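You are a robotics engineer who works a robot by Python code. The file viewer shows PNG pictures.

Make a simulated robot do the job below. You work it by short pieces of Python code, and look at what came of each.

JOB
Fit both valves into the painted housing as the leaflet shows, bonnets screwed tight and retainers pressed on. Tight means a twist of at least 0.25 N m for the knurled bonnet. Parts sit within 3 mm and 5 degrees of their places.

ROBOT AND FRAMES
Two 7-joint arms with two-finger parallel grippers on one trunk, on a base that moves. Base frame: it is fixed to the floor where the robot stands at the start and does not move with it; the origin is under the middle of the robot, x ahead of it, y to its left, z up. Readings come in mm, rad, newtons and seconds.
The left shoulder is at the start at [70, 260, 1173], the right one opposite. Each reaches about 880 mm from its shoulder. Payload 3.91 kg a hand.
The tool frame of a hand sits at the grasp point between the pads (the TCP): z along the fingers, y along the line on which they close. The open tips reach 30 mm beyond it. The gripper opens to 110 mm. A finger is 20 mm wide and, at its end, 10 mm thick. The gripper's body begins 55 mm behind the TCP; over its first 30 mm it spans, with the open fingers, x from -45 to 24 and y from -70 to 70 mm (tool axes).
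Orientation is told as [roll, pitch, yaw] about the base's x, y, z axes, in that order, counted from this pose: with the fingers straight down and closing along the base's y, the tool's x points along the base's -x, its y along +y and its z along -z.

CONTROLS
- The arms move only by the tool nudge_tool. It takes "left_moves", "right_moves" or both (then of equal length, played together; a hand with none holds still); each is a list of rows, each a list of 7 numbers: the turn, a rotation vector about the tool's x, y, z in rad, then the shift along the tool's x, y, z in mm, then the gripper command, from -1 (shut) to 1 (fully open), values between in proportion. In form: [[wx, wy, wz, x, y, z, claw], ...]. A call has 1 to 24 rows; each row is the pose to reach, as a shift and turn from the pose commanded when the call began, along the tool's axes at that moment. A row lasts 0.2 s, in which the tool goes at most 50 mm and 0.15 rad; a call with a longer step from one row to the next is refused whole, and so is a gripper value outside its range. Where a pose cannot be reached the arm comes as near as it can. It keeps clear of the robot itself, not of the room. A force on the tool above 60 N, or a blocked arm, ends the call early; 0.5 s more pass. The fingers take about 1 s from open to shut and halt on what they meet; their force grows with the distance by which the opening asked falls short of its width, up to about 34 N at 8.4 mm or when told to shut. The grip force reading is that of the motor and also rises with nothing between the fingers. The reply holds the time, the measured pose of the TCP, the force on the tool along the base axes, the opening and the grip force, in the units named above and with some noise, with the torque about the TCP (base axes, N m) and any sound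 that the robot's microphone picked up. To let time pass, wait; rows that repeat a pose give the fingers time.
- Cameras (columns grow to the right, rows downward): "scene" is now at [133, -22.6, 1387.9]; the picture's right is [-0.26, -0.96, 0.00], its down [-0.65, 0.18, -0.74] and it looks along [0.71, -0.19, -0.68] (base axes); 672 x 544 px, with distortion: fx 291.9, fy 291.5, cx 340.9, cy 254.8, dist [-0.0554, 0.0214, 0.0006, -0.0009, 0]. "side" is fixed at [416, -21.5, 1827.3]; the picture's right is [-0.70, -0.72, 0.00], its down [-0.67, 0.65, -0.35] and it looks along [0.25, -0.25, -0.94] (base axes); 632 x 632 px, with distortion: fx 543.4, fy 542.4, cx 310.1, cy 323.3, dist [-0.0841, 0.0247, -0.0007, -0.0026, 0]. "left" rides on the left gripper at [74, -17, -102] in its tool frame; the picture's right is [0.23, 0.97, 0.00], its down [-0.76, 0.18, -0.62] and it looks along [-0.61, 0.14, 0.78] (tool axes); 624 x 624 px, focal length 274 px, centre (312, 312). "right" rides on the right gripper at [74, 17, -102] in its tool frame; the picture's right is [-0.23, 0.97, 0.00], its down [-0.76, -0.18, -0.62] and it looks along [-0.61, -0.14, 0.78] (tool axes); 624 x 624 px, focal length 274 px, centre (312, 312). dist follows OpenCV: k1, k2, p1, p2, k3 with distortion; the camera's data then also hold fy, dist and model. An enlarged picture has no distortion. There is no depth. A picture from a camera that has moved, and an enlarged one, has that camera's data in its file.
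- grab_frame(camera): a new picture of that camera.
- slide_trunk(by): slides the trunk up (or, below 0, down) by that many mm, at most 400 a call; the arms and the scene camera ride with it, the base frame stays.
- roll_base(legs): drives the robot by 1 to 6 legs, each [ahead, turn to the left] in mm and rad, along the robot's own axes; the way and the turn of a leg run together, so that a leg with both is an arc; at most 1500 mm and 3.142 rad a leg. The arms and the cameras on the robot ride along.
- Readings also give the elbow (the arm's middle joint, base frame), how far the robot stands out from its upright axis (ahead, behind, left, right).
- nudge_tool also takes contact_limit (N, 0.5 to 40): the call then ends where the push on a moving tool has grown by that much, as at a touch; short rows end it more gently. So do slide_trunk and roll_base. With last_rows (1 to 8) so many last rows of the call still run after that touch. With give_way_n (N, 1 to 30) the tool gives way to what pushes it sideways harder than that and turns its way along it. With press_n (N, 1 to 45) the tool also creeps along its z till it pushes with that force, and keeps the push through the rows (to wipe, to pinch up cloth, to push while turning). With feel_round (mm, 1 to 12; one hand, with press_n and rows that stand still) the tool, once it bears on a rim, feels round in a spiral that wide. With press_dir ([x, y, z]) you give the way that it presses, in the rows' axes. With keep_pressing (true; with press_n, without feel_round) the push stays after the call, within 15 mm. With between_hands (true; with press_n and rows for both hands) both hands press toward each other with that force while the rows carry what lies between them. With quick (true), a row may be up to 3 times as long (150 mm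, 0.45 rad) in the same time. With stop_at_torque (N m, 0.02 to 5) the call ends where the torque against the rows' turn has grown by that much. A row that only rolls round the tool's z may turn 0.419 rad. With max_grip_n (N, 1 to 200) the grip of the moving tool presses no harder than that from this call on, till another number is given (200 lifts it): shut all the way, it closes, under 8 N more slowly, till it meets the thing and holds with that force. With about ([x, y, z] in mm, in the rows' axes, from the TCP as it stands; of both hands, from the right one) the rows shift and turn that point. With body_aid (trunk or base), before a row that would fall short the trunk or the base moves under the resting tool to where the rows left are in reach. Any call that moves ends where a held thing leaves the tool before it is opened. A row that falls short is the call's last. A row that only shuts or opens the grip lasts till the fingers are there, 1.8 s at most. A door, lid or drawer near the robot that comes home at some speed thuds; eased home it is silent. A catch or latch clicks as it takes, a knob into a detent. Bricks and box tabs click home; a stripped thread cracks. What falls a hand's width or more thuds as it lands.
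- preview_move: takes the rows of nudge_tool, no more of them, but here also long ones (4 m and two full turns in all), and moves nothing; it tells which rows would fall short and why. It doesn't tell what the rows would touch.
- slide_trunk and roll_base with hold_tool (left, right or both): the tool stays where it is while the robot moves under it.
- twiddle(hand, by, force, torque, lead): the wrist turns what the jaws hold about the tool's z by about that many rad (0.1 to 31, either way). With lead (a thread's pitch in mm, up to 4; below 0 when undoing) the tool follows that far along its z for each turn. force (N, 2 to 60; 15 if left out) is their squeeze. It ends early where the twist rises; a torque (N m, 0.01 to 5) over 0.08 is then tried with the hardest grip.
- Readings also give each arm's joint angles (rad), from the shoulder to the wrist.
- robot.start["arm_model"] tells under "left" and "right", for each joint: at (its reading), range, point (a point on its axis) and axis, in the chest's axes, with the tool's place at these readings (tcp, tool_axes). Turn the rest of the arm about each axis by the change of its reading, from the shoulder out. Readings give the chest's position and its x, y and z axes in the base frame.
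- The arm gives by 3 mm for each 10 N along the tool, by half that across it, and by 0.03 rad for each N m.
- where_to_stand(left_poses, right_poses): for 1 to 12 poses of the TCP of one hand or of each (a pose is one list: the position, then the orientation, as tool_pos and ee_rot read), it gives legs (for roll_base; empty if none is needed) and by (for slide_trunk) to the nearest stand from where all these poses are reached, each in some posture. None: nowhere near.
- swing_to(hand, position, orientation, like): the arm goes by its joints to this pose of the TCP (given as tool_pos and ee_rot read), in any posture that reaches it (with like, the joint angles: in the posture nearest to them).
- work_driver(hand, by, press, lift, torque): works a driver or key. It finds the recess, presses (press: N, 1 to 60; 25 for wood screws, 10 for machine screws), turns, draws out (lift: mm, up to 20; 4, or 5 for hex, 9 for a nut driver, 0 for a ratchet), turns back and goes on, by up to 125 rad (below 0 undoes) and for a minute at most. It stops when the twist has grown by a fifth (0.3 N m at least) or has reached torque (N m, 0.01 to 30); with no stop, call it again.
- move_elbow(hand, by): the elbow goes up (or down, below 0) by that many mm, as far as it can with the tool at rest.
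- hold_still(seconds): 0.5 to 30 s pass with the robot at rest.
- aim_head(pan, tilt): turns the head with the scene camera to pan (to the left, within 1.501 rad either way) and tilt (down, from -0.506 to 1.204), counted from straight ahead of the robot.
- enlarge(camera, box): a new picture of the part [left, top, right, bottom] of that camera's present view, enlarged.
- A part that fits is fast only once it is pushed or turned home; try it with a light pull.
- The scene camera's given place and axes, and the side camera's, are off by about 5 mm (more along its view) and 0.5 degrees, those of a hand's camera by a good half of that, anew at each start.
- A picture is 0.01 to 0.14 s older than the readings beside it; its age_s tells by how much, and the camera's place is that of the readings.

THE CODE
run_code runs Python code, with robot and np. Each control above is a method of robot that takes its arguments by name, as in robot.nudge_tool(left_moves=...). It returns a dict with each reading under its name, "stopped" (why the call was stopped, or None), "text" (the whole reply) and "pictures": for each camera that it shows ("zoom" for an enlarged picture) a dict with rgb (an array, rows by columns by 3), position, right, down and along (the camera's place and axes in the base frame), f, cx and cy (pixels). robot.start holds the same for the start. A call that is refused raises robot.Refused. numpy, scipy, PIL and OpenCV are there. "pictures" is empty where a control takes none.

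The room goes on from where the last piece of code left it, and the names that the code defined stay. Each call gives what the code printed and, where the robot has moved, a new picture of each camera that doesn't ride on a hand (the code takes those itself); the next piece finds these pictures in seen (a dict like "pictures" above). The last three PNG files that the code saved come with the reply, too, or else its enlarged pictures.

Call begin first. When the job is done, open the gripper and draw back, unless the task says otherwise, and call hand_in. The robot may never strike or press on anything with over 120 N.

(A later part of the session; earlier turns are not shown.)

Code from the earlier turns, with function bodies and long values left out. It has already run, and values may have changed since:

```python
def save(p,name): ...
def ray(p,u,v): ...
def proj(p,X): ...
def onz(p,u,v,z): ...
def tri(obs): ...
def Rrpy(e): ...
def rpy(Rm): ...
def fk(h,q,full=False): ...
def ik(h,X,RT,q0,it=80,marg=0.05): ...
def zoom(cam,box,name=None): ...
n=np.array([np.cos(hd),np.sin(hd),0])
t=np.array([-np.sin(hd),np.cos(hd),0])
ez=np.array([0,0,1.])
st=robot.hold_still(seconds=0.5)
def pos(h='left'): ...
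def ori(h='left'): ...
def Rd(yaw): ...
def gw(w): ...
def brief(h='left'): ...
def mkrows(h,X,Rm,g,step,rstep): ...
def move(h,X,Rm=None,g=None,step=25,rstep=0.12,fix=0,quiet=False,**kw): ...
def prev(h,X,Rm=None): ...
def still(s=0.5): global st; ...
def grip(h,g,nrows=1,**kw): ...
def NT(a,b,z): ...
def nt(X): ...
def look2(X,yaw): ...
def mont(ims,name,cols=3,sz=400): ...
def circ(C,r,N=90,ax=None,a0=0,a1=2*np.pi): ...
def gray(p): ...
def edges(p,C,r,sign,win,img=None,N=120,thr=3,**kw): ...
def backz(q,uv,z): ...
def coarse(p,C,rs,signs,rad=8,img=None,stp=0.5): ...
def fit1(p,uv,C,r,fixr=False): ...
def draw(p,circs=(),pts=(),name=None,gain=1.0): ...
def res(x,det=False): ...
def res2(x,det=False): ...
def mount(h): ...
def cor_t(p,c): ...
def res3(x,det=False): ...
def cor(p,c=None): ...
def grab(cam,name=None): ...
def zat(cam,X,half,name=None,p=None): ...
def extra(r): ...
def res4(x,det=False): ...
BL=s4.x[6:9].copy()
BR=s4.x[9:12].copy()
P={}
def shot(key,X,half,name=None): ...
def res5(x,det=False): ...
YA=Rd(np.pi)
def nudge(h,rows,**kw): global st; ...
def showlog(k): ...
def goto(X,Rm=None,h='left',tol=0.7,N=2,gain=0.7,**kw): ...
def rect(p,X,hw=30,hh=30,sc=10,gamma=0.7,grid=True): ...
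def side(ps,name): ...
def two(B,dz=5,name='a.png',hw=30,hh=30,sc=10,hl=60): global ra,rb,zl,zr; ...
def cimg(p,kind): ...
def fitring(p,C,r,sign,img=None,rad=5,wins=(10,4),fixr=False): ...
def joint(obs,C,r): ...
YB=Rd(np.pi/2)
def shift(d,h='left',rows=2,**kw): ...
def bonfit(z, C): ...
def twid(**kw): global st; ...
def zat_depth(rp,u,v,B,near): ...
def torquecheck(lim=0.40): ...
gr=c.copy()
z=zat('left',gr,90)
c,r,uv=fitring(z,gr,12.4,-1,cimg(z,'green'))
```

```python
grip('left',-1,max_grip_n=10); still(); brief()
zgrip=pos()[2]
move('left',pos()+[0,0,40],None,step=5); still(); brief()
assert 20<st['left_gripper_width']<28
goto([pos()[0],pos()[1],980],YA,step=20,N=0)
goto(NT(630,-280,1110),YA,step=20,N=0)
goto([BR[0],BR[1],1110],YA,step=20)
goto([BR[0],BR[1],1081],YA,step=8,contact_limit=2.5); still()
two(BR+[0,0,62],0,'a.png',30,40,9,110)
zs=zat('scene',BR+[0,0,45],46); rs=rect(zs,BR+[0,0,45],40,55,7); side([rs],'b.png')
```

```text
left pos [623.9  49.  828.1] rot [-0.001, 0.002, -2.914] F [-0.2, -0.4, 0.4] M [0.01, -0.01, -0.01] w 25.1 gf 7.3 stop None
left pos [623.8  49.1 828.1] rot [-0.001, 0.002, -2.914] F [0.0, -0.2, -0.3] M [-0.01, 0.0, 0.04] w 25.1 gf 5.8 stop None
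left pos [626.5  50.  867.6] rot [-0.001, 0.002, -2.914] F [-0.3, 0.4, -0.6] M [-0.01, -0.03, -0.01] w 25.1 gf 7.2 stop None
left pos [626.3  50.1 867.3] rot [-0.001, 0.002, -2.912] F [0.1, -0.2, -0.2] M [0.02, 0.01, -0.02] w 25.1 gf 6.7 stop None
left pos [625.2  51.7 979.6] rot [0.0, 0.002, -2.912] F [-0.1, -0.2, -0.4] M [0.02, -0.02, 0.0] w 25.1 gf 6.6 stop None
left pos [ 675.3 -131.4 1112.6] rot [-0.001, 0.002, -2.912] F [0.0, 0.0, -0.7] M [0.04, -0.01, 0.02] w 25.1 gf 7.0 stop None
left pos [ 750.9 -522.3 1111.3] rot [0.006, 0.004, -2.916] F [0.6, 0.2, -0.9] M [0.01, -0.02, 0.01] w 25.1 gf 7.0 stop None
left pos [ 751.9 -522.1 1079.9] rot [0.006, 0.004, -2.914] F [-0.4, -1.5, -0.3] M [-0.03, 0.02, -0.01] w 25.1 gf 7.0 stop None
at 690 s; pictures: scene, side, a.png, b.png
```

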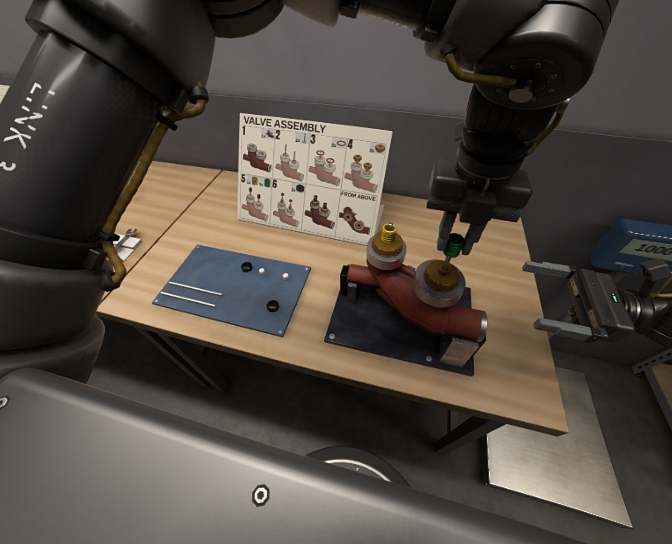

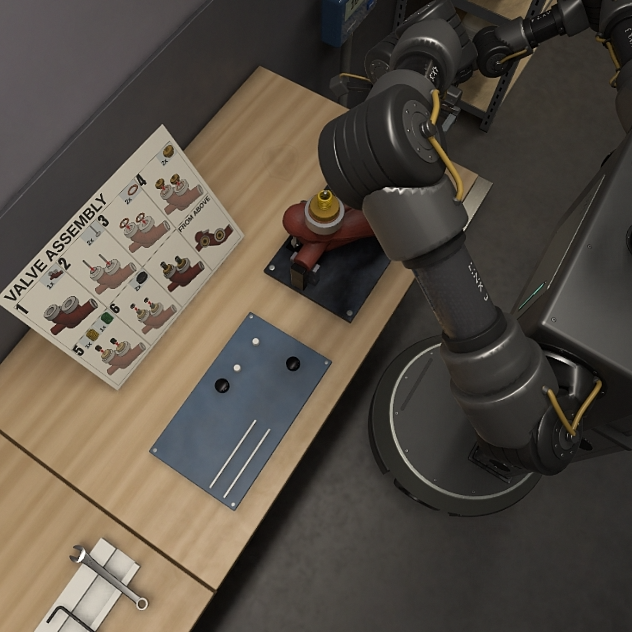

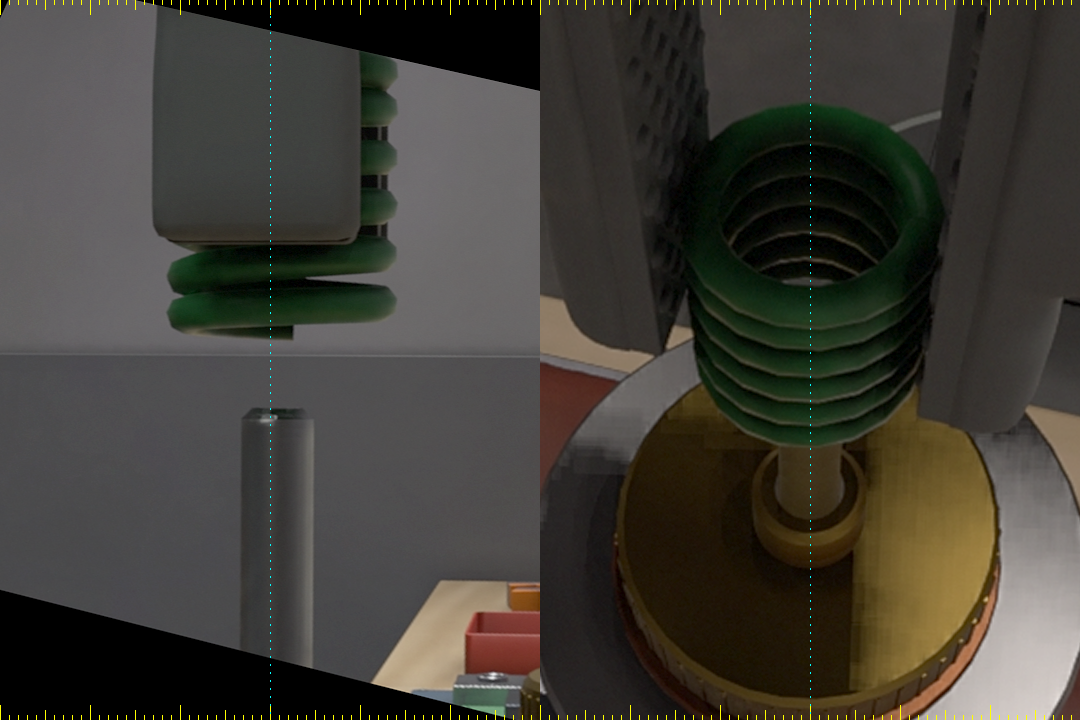

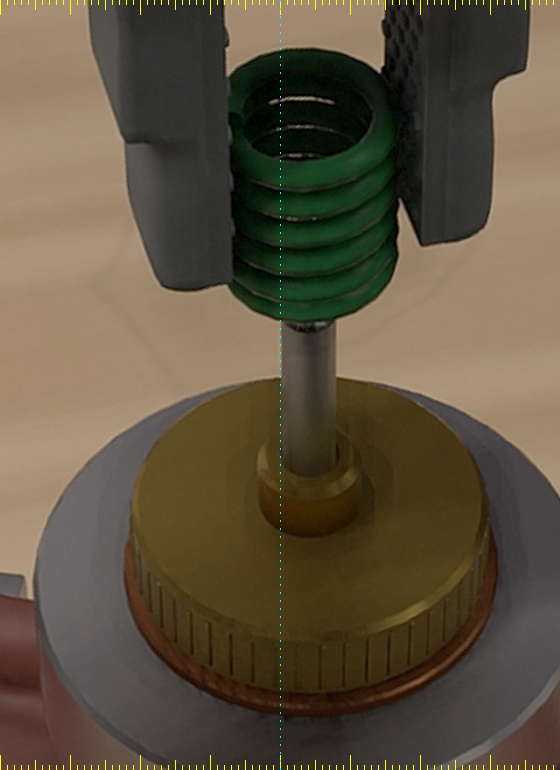

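```python
move('left',pos()-0.4*n+[0,0,-34],None,step=3,contact_limit=2.5); still(); brief()
two(BR+[0,0,32],0,'a.png',30,30,9,110)
zs=zat('scene',BR+[0,0,30],46); rs=rect(zs,BR+[0,0,30],40,40,8); side([rs],'b.png')
```

```text
left pos [ 751.7 -521.  1048.6] rot [0.006, 0.002, -2.914] F [0.1, -1.1, -0.8] M [0.02, -0.01, 0.01] w 25.1 gf 7.1 stop None
left pos [ 751.7 -521.  1048.7] rot [0.006, 0.002, -2.916] F [0.3, -0.2, -0.5] M [0.0, 0.0, 0.02] w 25.1 gf 6.4 stop None
at 693 s; pictures: scene, side, a.png, b.png
```

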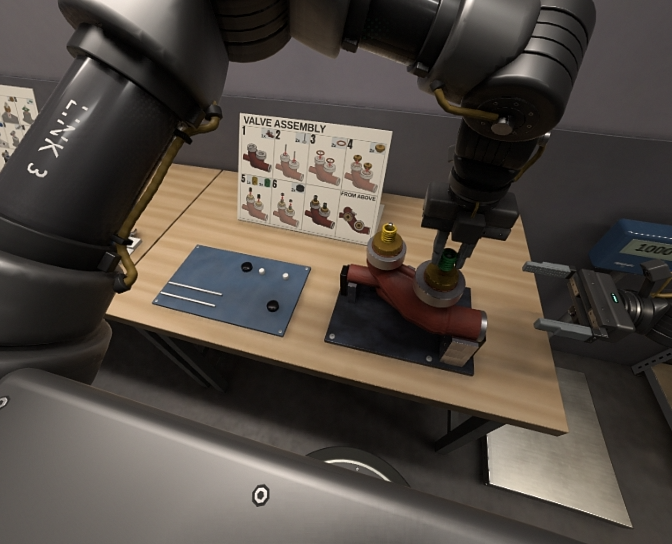

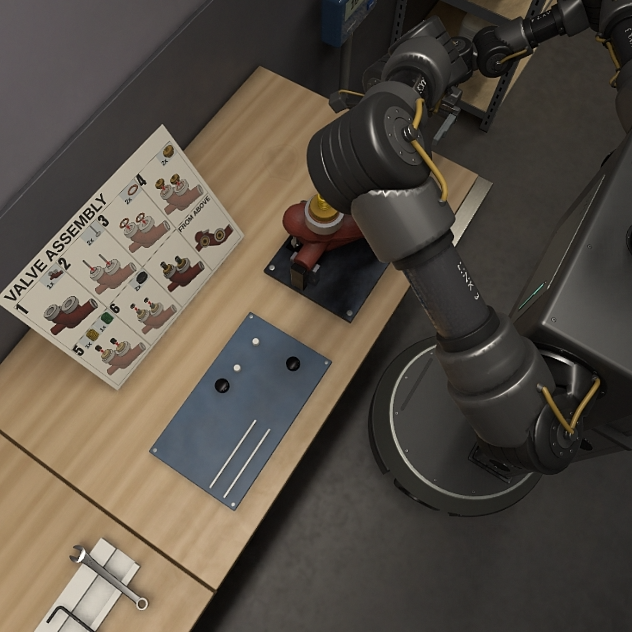

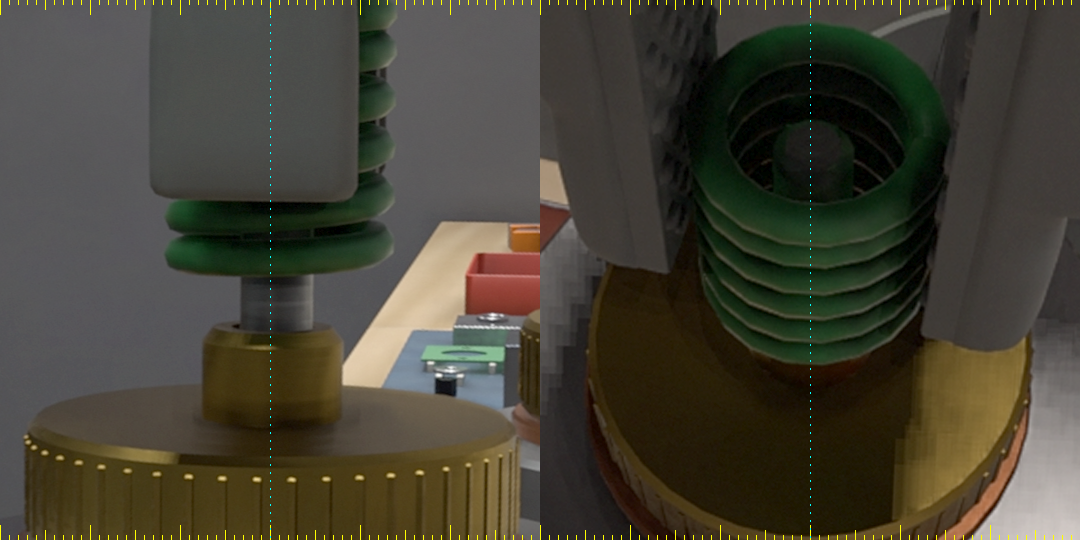

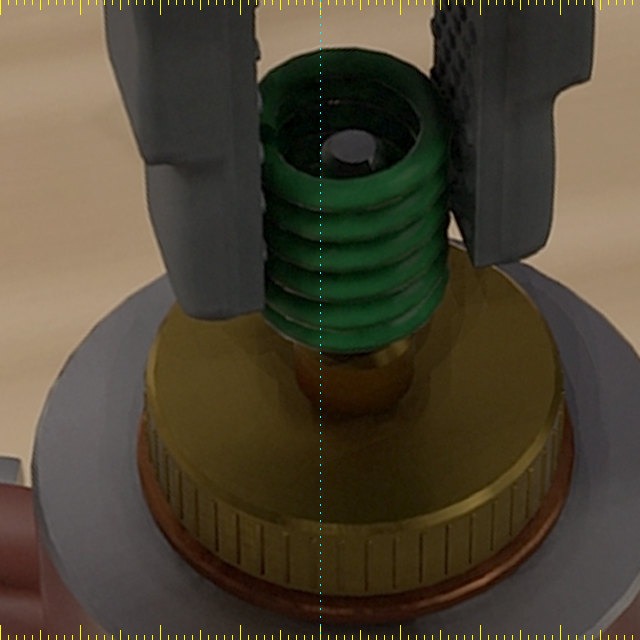

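```python
move('left',pos()-0.7*n-0.3*t+[0,0,-3],None,step=1,contact_limit=2.5)
if not st['stopped']: move('left',pos()+[0,0,-18],None,step=1,contact_limit=2.5)
still(); brief()
two(BR+[0,0,32],0,'a.png',30,30,9,110)
```

```text
left pos [ 749.9 -522.8 1044.1] rot [0.006, 0.002, -2.916] F [-0.9, 0.4, -0.7] M [0.01, -0.02, -0.01] w 25.1 gf 6.5 stop None
  >> stopped in row 14 (left hand): the force on the tool changed by as much as was asked; the commanded pose now lies on the row's line, as far along as the tool got
left pos [ 750.4 -522.3 1033. ] rot [0.006, 0.002, -2.914] F [-0.4, 0.2, 0.4] M [0.03, 0.04, 0.01] w 25.1 gf 7.0 stop stopped in row 14 (left hand): the force on the tool changed by as much as was asked; the commanded pose now lies on the row's line, as far along as the tool got
left pos [ 750.2 -521.9 1033. ] rot [0.006, 0.004, -2.916] F [0.1, 0.4, 1.0] M [-0.02, -0.02, -0.01] w 25.1 gf 6.9 stop None
at 698 s; pictures: scene, side, a.png
```

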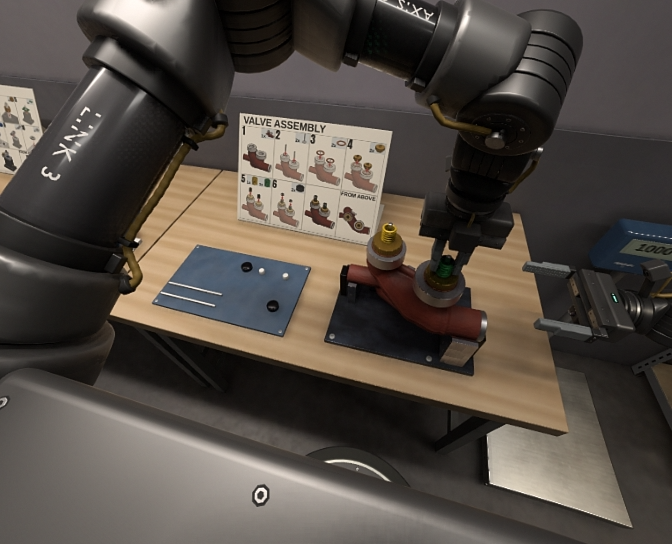

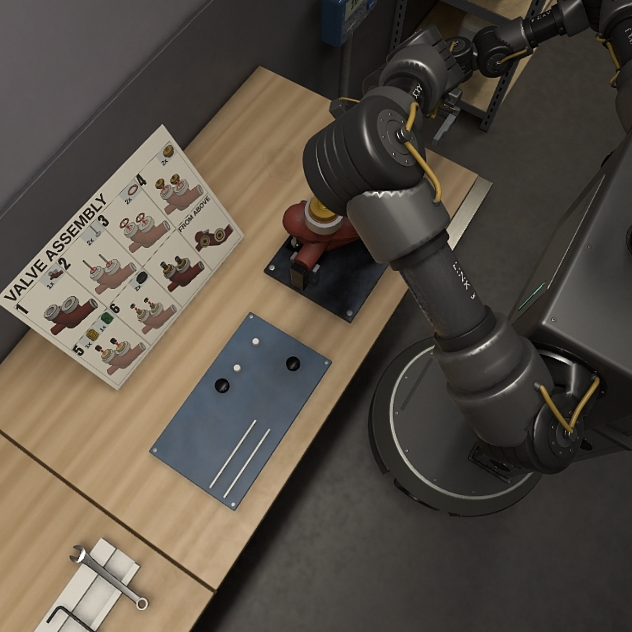

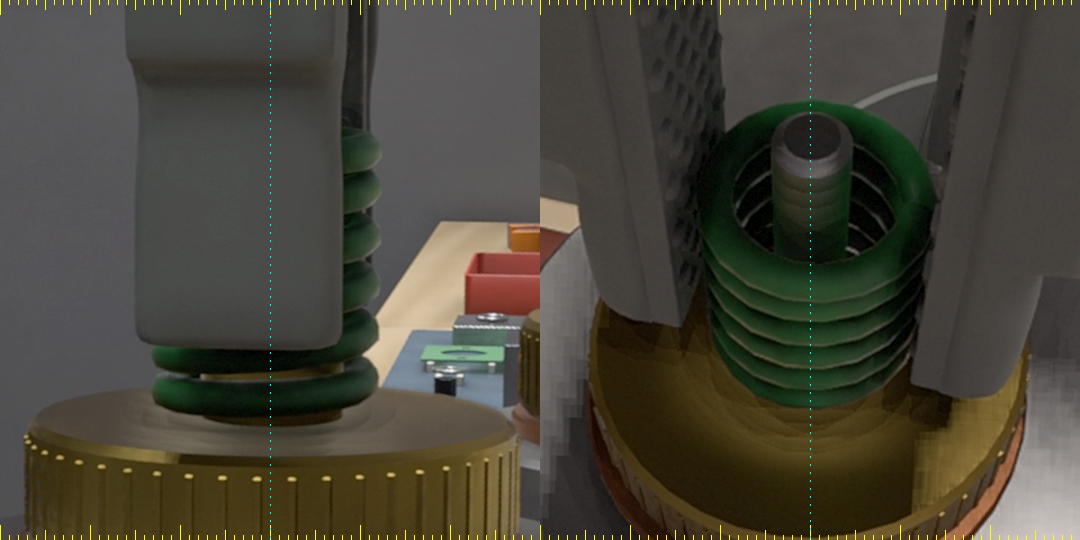

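```python
shift(0.4*n)
grip('left',gw(44),nrows=3)
move('left',pos()+[0,0,65],None,step=10,contact_limit=4); still()
two(BR+[0,0,36],0,'a.png',30,35,9,80)
r2=P['ret2'].copy(); r1=P['ret1'].copy()
goto([r2[0],r2[1],1095],YA,step=25,N=0)
goto([r2[0],r2[1],870],YA,step=15,contact_limit=4); still()
sa=zat('left',r2,60)
goto([r2[0],r2[1],870],YB,step=15,contact_limit=4); still()
sb=zat('left',r2,60)
mont([(255*(s['rgb']/255.)**0.6) for s in(sa,sb)],'b.png',2,624)
zs=zat('scene',r2,46); rs=rect(zs,onz(cor(zs),336,272,795),30,30,10,gamma=0.5); side([rs],'c.png'); print(rs['along'])
```

```text
left pos [ 750.1 -521.8 1033. ] rot [0.006, 0.004, -2.916] F [0.6, -0.8, -0.2] M [0.02, -0.02, 0.01] w 25.1 gf 6.7 stop None
left pos [ 751.2 -520.3 1032.5] rot [0.006, 0.002, -2.914] F [0.8, -0.9, 0.0] M [-0.03, -0.03, -0.03] w 44.0 gf 0.2 stop None
left pos [ 750.2 -522.8 1097.3] rot [0.006, 0.004, -2.916] F [-0.4, -0.7, 0.2] M [0.0, 0.02, 0.01] w 44.0 gf 0.2 stop None
left pos [ 650.7 -202.3 1097.1] rot [0.006, 0.002, -2.916] F [-0.7, -0.5, -0.3] M [0.01, 0.04, 0.0] w 44.0 gf 0.0 stop None
left pos [ 651.4 -203.   869.5] rot [0.006, 0.002, -2.916] F [-0.3, -0.6, 0.7] M [0.0, -0.01, 0.01] w 44.0 gf 0.1 stop None
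left pos [ 650.3 -203.5  869.5] rot [0.001, -0.003, 1.804] F [0.0, 0.0, 1.1] M [-0.01, -0.02, 0.0] w 44.0 gf 0.1 stop None
[ 0.34  0.44 -0.83]
at 723 s; pictures: scene, side, a.png, b.png, c.png
```

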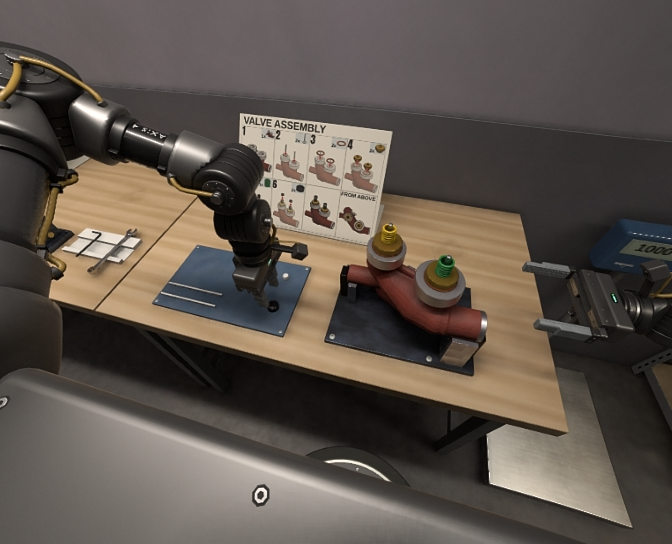

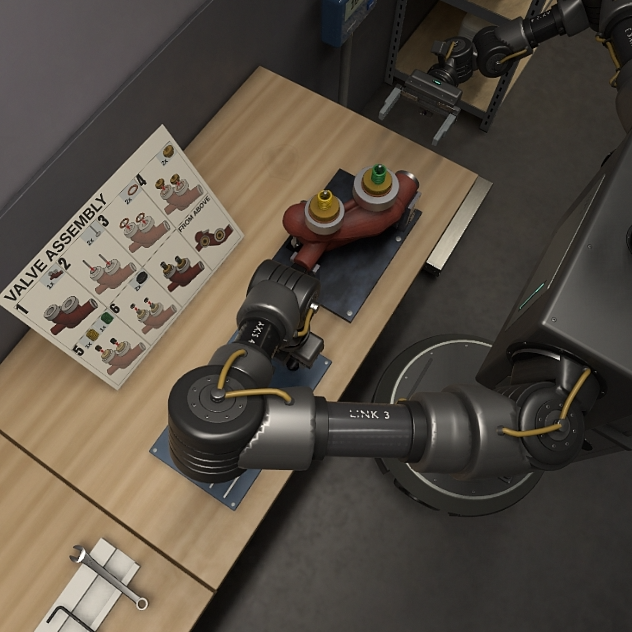

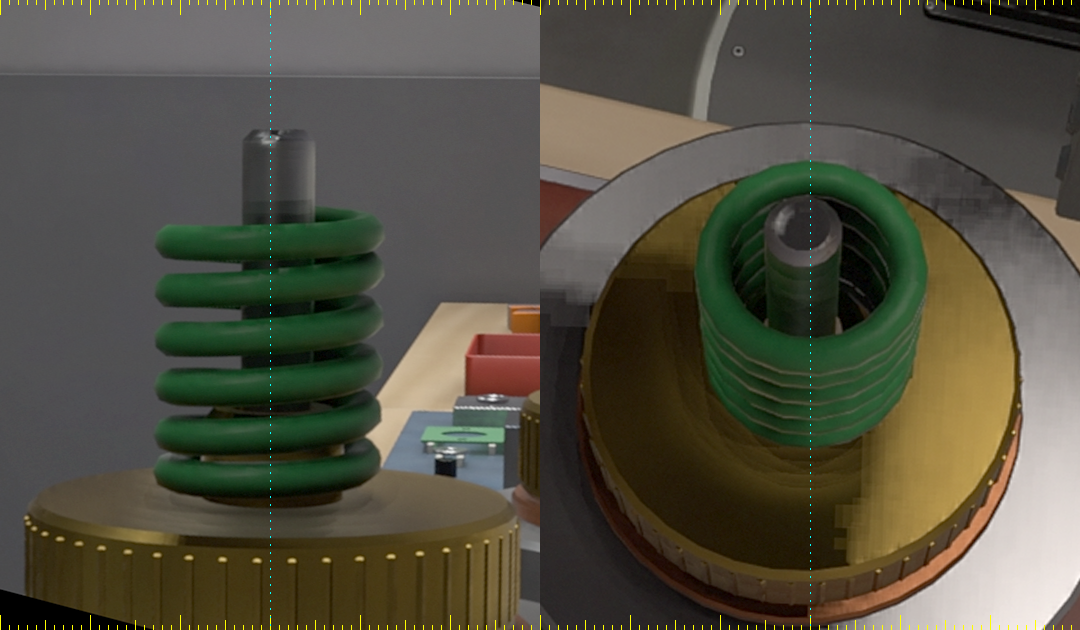

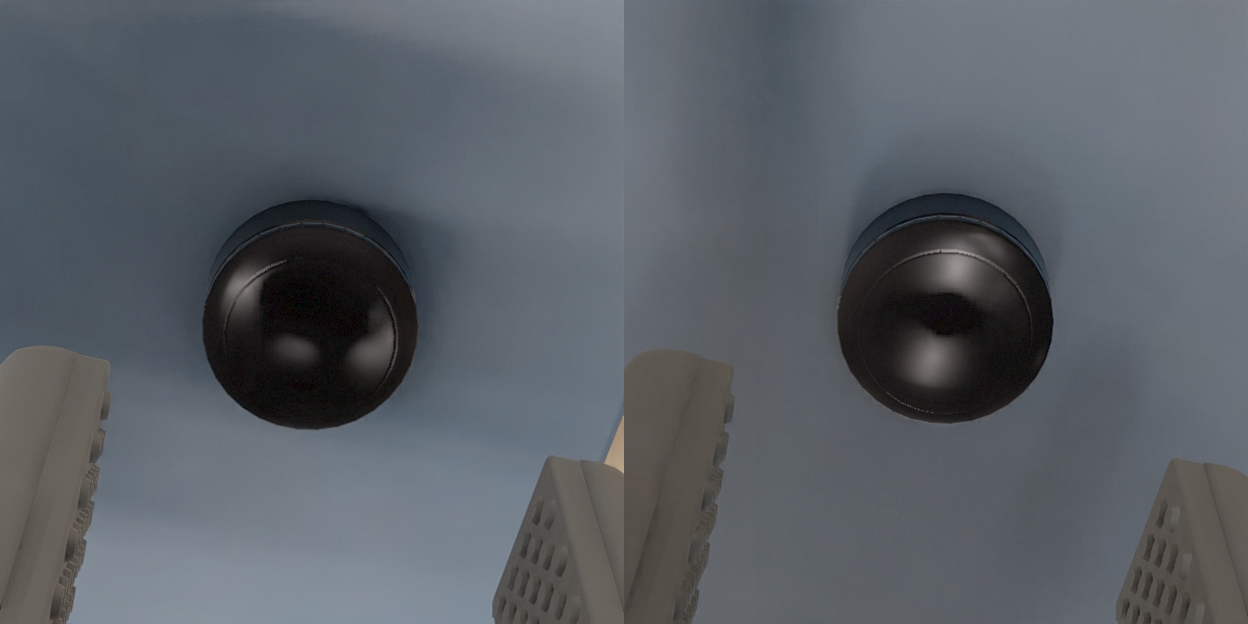

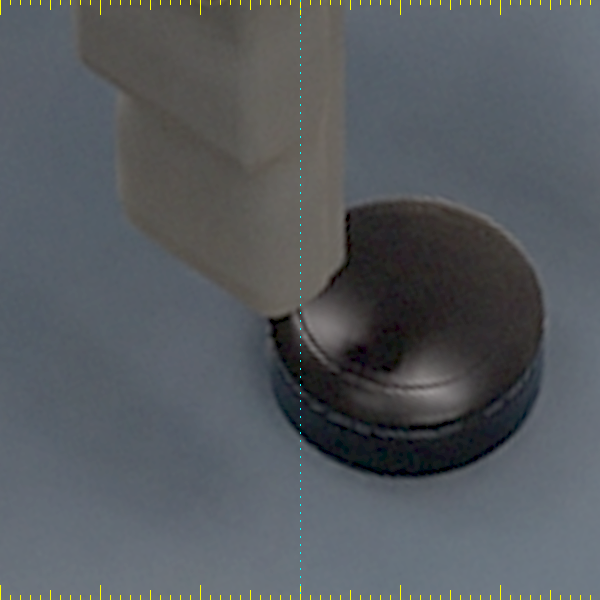

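```python
qa,qb=cor(sa),cor(sb)
X,e=tri([(qa,310,327),(qb,945-624,320)]); print(X,e,np.linalg.norm(onz(qa,203,327,X[2])-onz(qa,418,327,X[2])))
for p in(sa,sb):
    c,r,uv=fitring(p,[X[0],X[1],797.5],13.5,1); print(c,r,len(uv))
r2=np.array([X[0],X[1],797.5])
goto([r2[0],r2[1],870],YA,step=15,contact_limit=4)
goto([r2[0],r2[1],821],None,step=6,contact_limit=3); still()
z=zat('left',r2,80); c,r,uv=fitring(z,r2,13.5,1); print(c,r,len(uv),nt(c-pos())); draw(z,[(r2,13.5)],uv,name='a.png',gain=2)
```

```text
[ 649.65 -203.27  796.3 ] [0.02, 0.02] 27.745257953529705
[ 649.46 -203.38  797.5 ] 13.877380302694485 119
[ 649.52 -203.07  797.5 ] 13.831310118232487 119
left pos [ 648.3 -202.   870.4] rot [-0.003, -0.003, -2.912] F [0.0, 0.7, 0.8] M [0.0, 0.01, -0.01] w 44.0 gf 0.0 stop None
left pos [ 650.8 -203.5  821.9] rot [-0.003, -0.003, -2.912] F [0.8, 0.1, -0.5] M [0.01, 0.05, -0.02] w 44.0 gf 0.1 stop None
[ 648.25 -204.19  797.5 ] 13.862593314576847 67 [ -2.54  -0.12 -24.4 ]
at 732 s; pictures: scene, side, a.png
```

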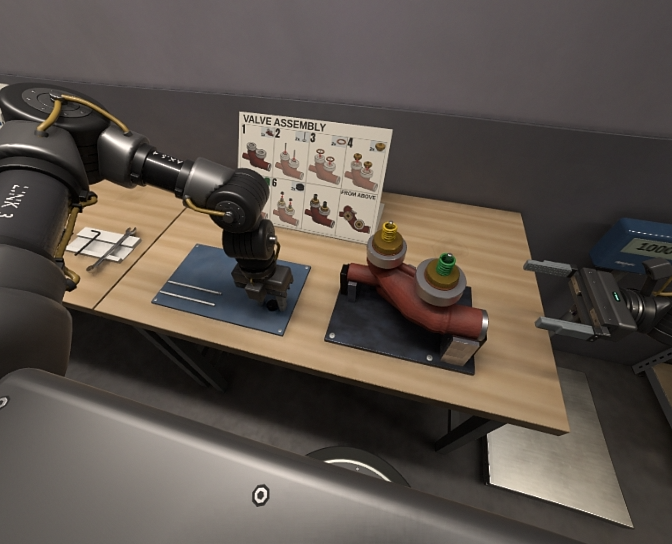

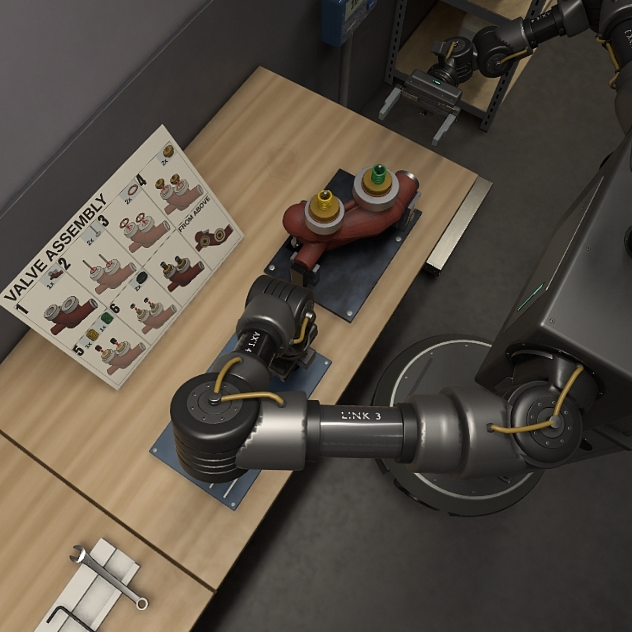

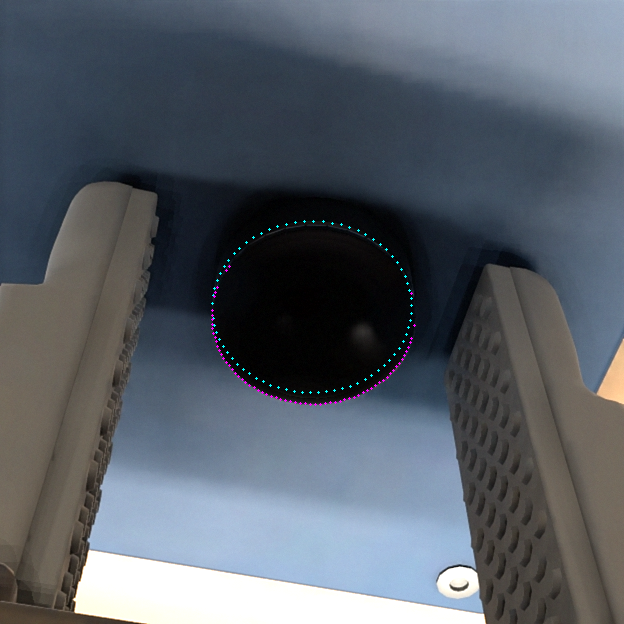

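```python
shift(-1.6*n-0.8*ez,contact_limit=3)
grip('left',-1,max_grip_n=30); still(); brief()
zgrip=pos()[2]
move('left',pos()+[0,0,40],None,step=5); still(); brief()
assert 24<st['left_gripper_width']<30
z=zat('left',pos()+[0,0,-24],80); draw(z,[(pos()+[0,0,-24],13.8)],name='c.png',gain=2)
goto([pos()[0],pos()[1],1100],YA,step=20,N=0)
goto([BR[0],BR[1],1100],YA,step=20)
goto([BR[0],BR[1],1072],YA,step=6,contact_limit=2.5); still()
two(BR+[0,0,60],0,'a.png',25,25,12,80)
zs=zat('scene',BR+[0,0,55],46); rs=rect(zs,BR+[0,0,55],35,40,9); side([rs],'b.png')
```

```text
left pos [ 649.  -204.1  819. ] rot [-0.003, -0.002, -2.915] F [-0.6, -0.3, 0.1] M [-0.03, -0.02, 0.0] w 44.0 gf 0.1 stop None
left pos [ 649.7 -203.3  818.8] rot [-0.003, -0.002, -2.915] F [0.6, -0.8, 0.2] M [0.02, -0.02, 0.03] w 27.2 gf 28.7 stop None
left pos [ 649.7 -203.2  818.8] rot [-0.003, -0.002, -2.915] F [0.1, 0.0, -0.4] M [0.0, -0.01, -0.01] w 27.1 gf 28.6 stop None
left pos [ 649.6 -202.8  859.6] rot [-0.003, -0.002, -2.913] F [-0.5, -1.0, 0.0] M [0.01, 0.01, -0.02] w 27.1 gf 28.4 stop None
left pos [ 649.7 -202.8  859.5] rot [-0.003, -0.002, -2.915] F [0.8, -0.9, -0.7] M [-0.01, 0.0, 0.02] w 27.1 gf 28.2 stop None
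left pos [ 646.6 -201.1 1102.2] rot [-0.003, 0.0, -2.915] F [-0.8, -0.2, -1.3] M [0.02, 0.03, 0.02] w 27.1 gf 28.4 stop None
left pos [ 751.  -520.7 1099.2] rot [-0.003, 0.0, -2.915] F [0.2, 0.1, -0.6] M [0.02, 0.02, 0.02] w 27.1 gf 28.8 stop None
left pos [ 752.5 -521.8 1072.5] rot [-0.003, 0.0, -2.915] F [0.3, 0.4, -0.7] M [0.0, 0.01, 0.0] w 27.1 gf 29.1 stop None
at 748 s; pictures: scene, side, c.png, a.png, b.png
```

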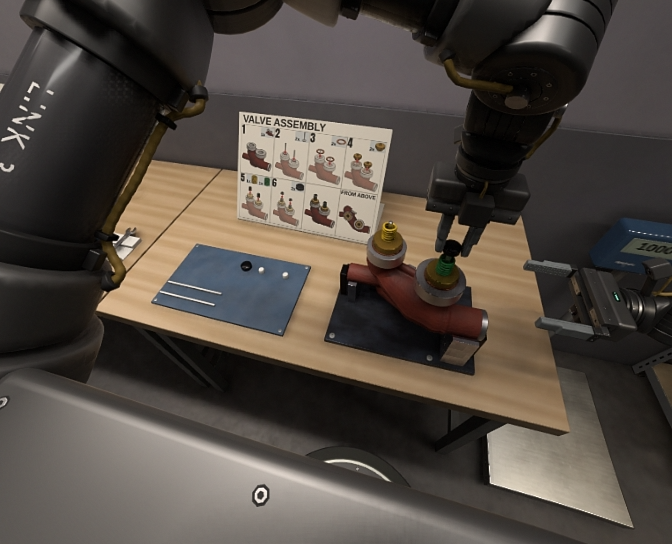

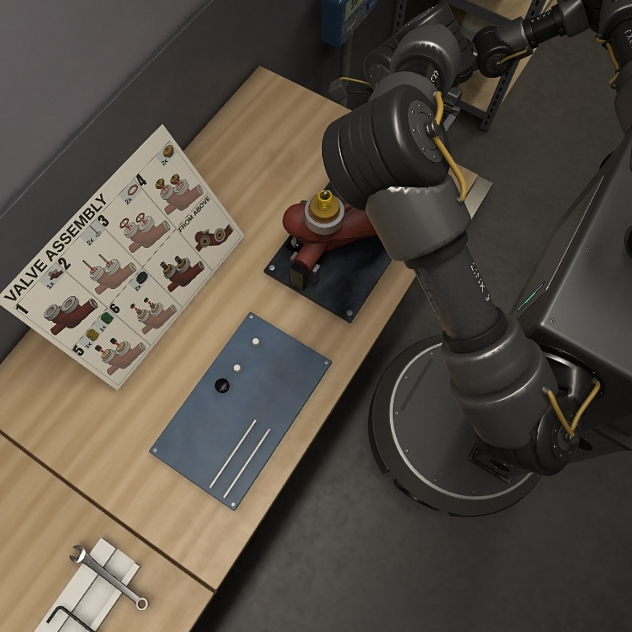

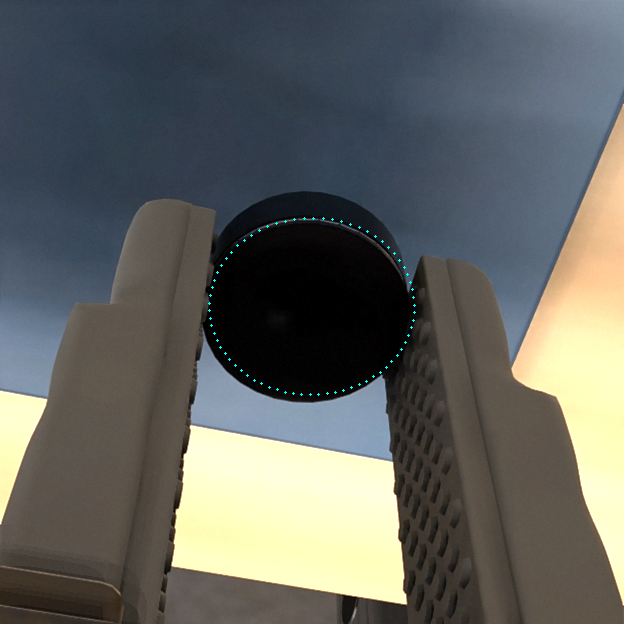

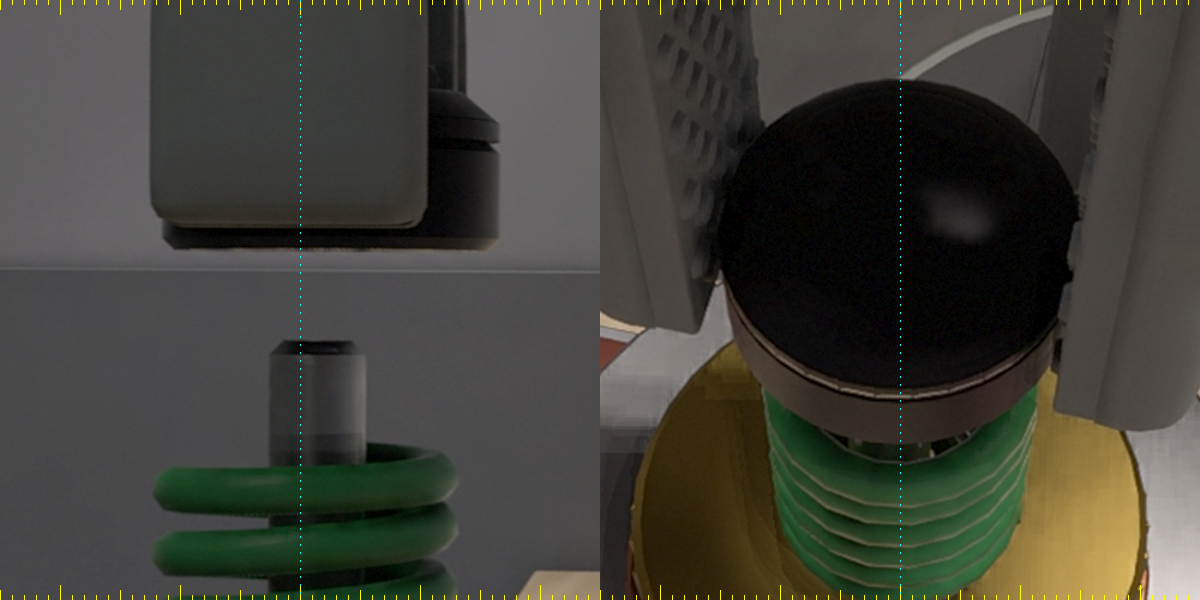

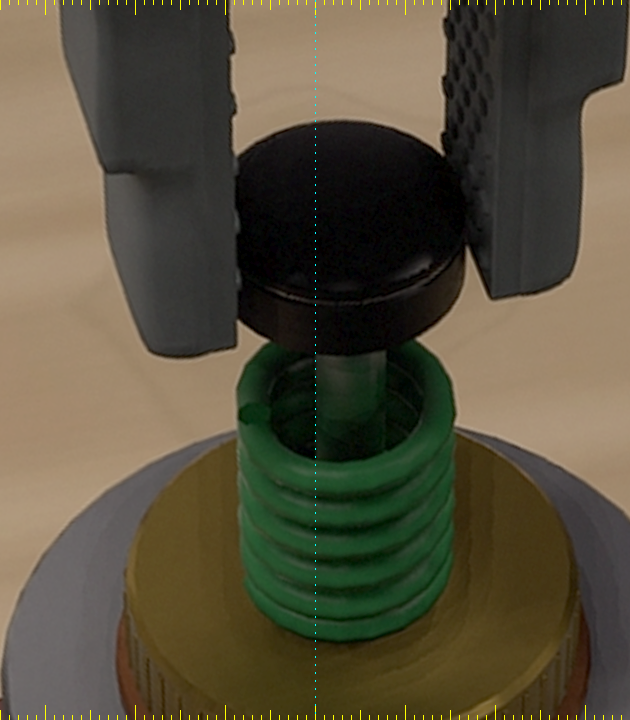

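```python
move('left',pos()-1.0*n-1.0*t+[0,0,-5],None,step=1.5,contact_limit=2.5); still()
two(BR+[0,0,58],0,'a.png',25,25,12,80)
zs=zat('scene',BR+[0,0,55],46); rs=rect(zs,BR+[0,0,55],35,40,9,gamma=0.5); side([rs],'b.png')
```

```text
left pos [ 751.3 -522.3 1067.1] rot [-0.003, 0.0, -2.915] F [0.4, -0.5, -0.1] M [0.04, 0.02, -0.01] w 27.1 gf 28.8 stop None
at 750 s; pictures: scene, side, a.png, b.png
```

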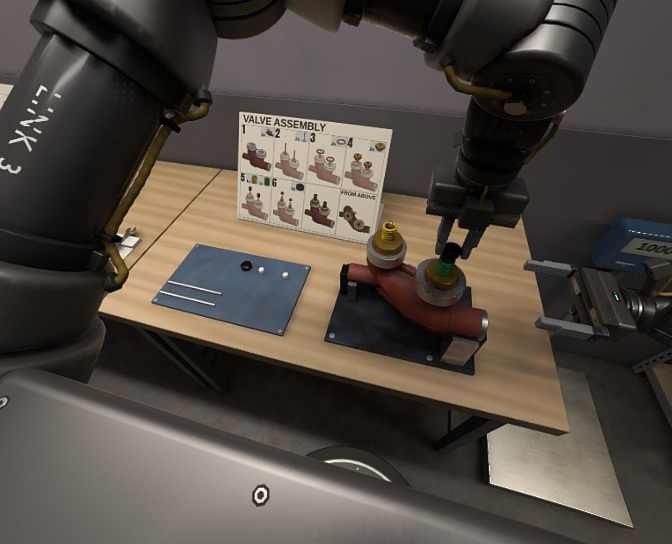

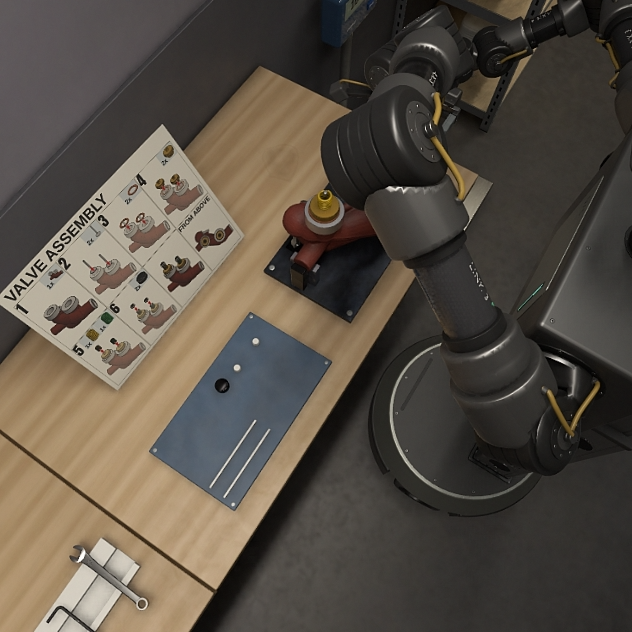

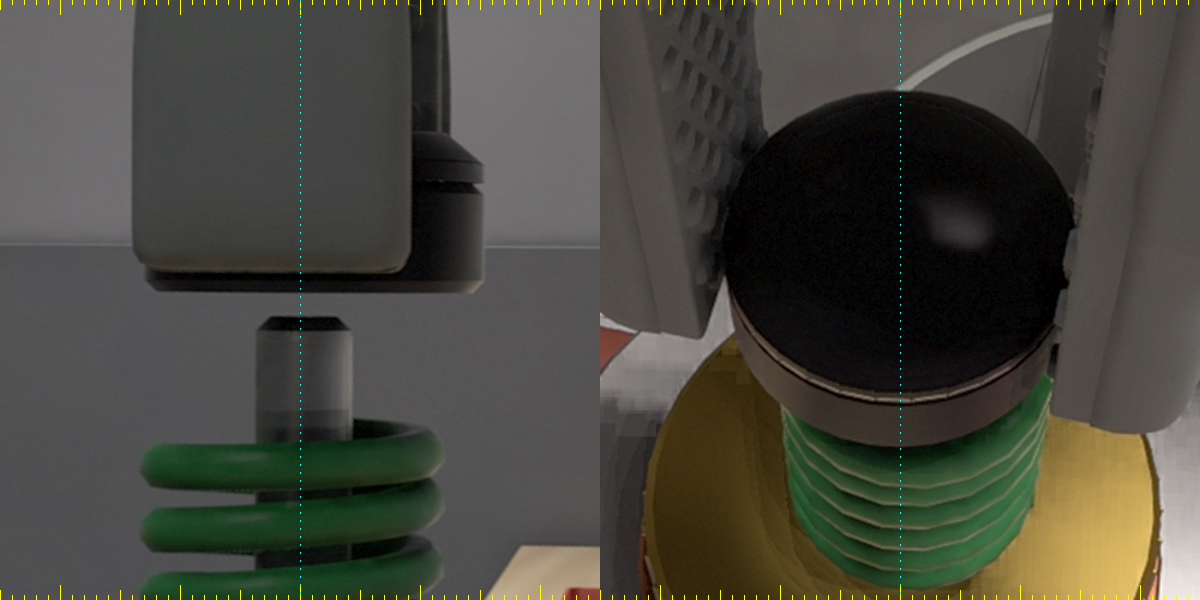

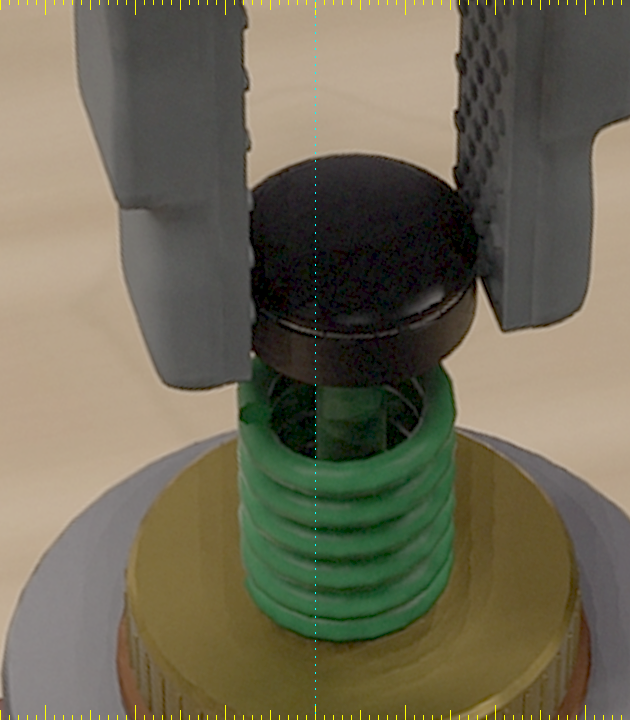

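```python
shift(-0.8*n+0.1*t-0.5*ez,contact_limit=2.5); still()
two(BR+[0,0,58],0,'a.png',25,25,12,80)
zs=zat('scene',BR+[0,0,55],46); rs=rect(zs,BR+[0,0,55],35,40,9,gamma=0.5); side([rs],'b.png')
```

```text
left pos [ 750.9 -522.8 1066.1] rot [-0.003, 0.0, -2.915] F [-0.1, 0.3, -0.5] M [0.02, 0.02, 0.02] w 27.1 gf 28.7 stop None
at 751 s; pictures: scene, side, a.png, b.png
```

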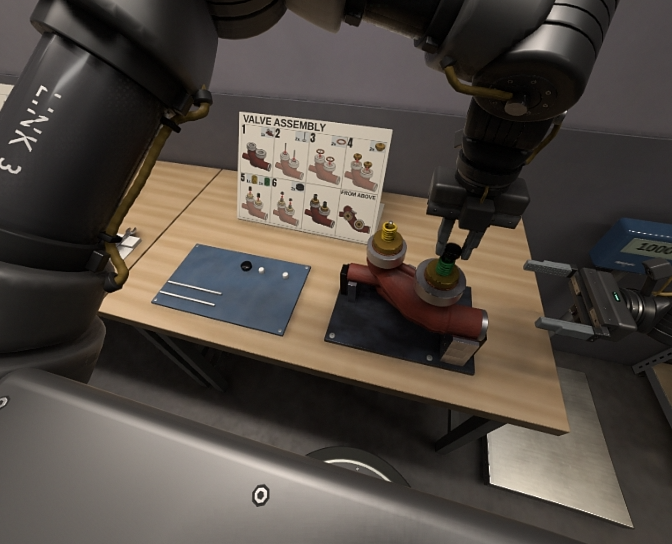

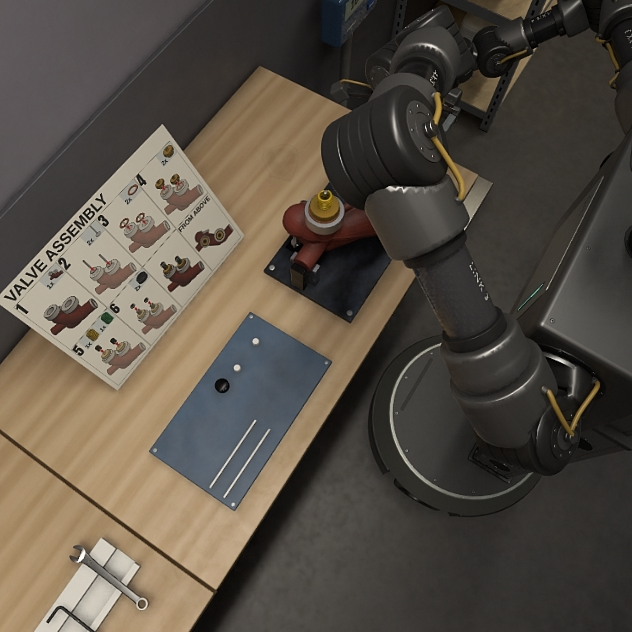

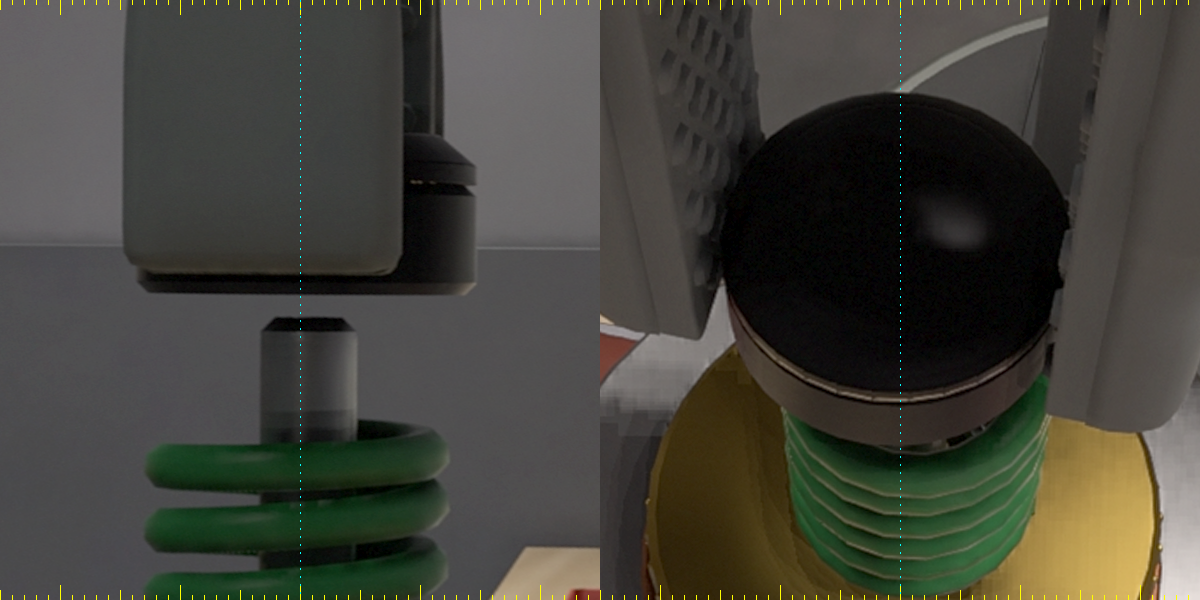

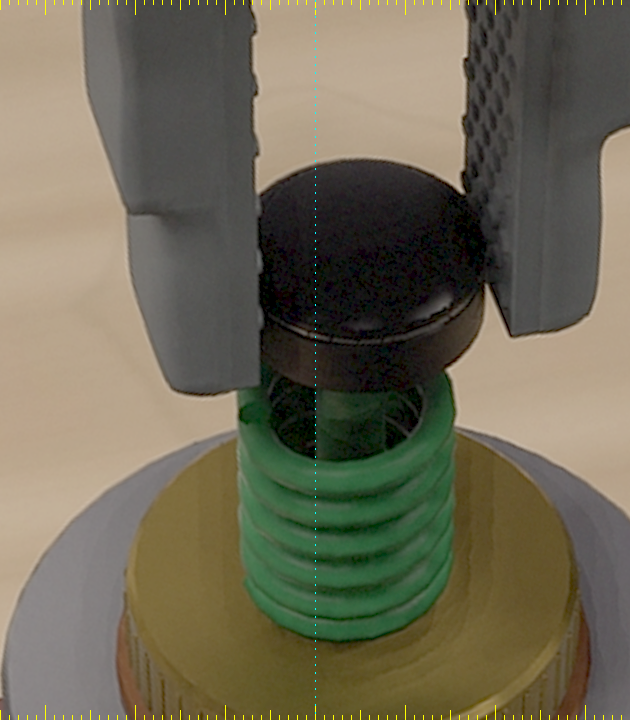

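```python
move('left',pos()+0.6*t+[0,0,-1],None,step=1,contact_limit=4)
if not st['stopped']: move('left',pos()+[0,0,-12],None,step=0.7,contact_limit=4)
still(); brief(); print(st['left_mean force'])
two(BR+[0,0,55],0,'a.png',25,25,12,80)
zs=zat('scene',BR+[0,0,55],46); rs=rect(zs,BR+[0,0,55],35,40,9,gamma=0.5); side([rs],'b.png')
```

```text
left pos [ 751.1 -523.2 1065.8] rot [-0.002, 0.003, -2.915] F [0.6, -0.1, -0.2] M [-0.03, -0.02, 0.0] w 27.1 gf 28.7 stop None
  >> heard: snap | stopped in row 18 (left hand): the force on the tool changed by as much as was asked; the commanded pose now lies on the row's line, as far along as the tool got
left pos [ 751.6 -522.6 1057.5] rot [-0.002, 0.001, -2.915] F [0.2, -0.4, 0.6] M [0.02, 0.01, 0.0] w 27.1 gf 29.1 stop stopped in row 18 (left hand): the force on the tool changed by as much as was asked; the commanded pose now lies on the row's line, as far along as the tool got
left pos [ 751.4 -522.2 1057.5] rot [0.0, 0.003, -2.915] F [-0.4, -0.9, 0.3] M [-0.06, -0.02, 0.0] w 27.1 gf 29.3 stop None
[0.46, 0.12, 0.67]
at 756 s; pictures: scene, side, a.png, b.png
```

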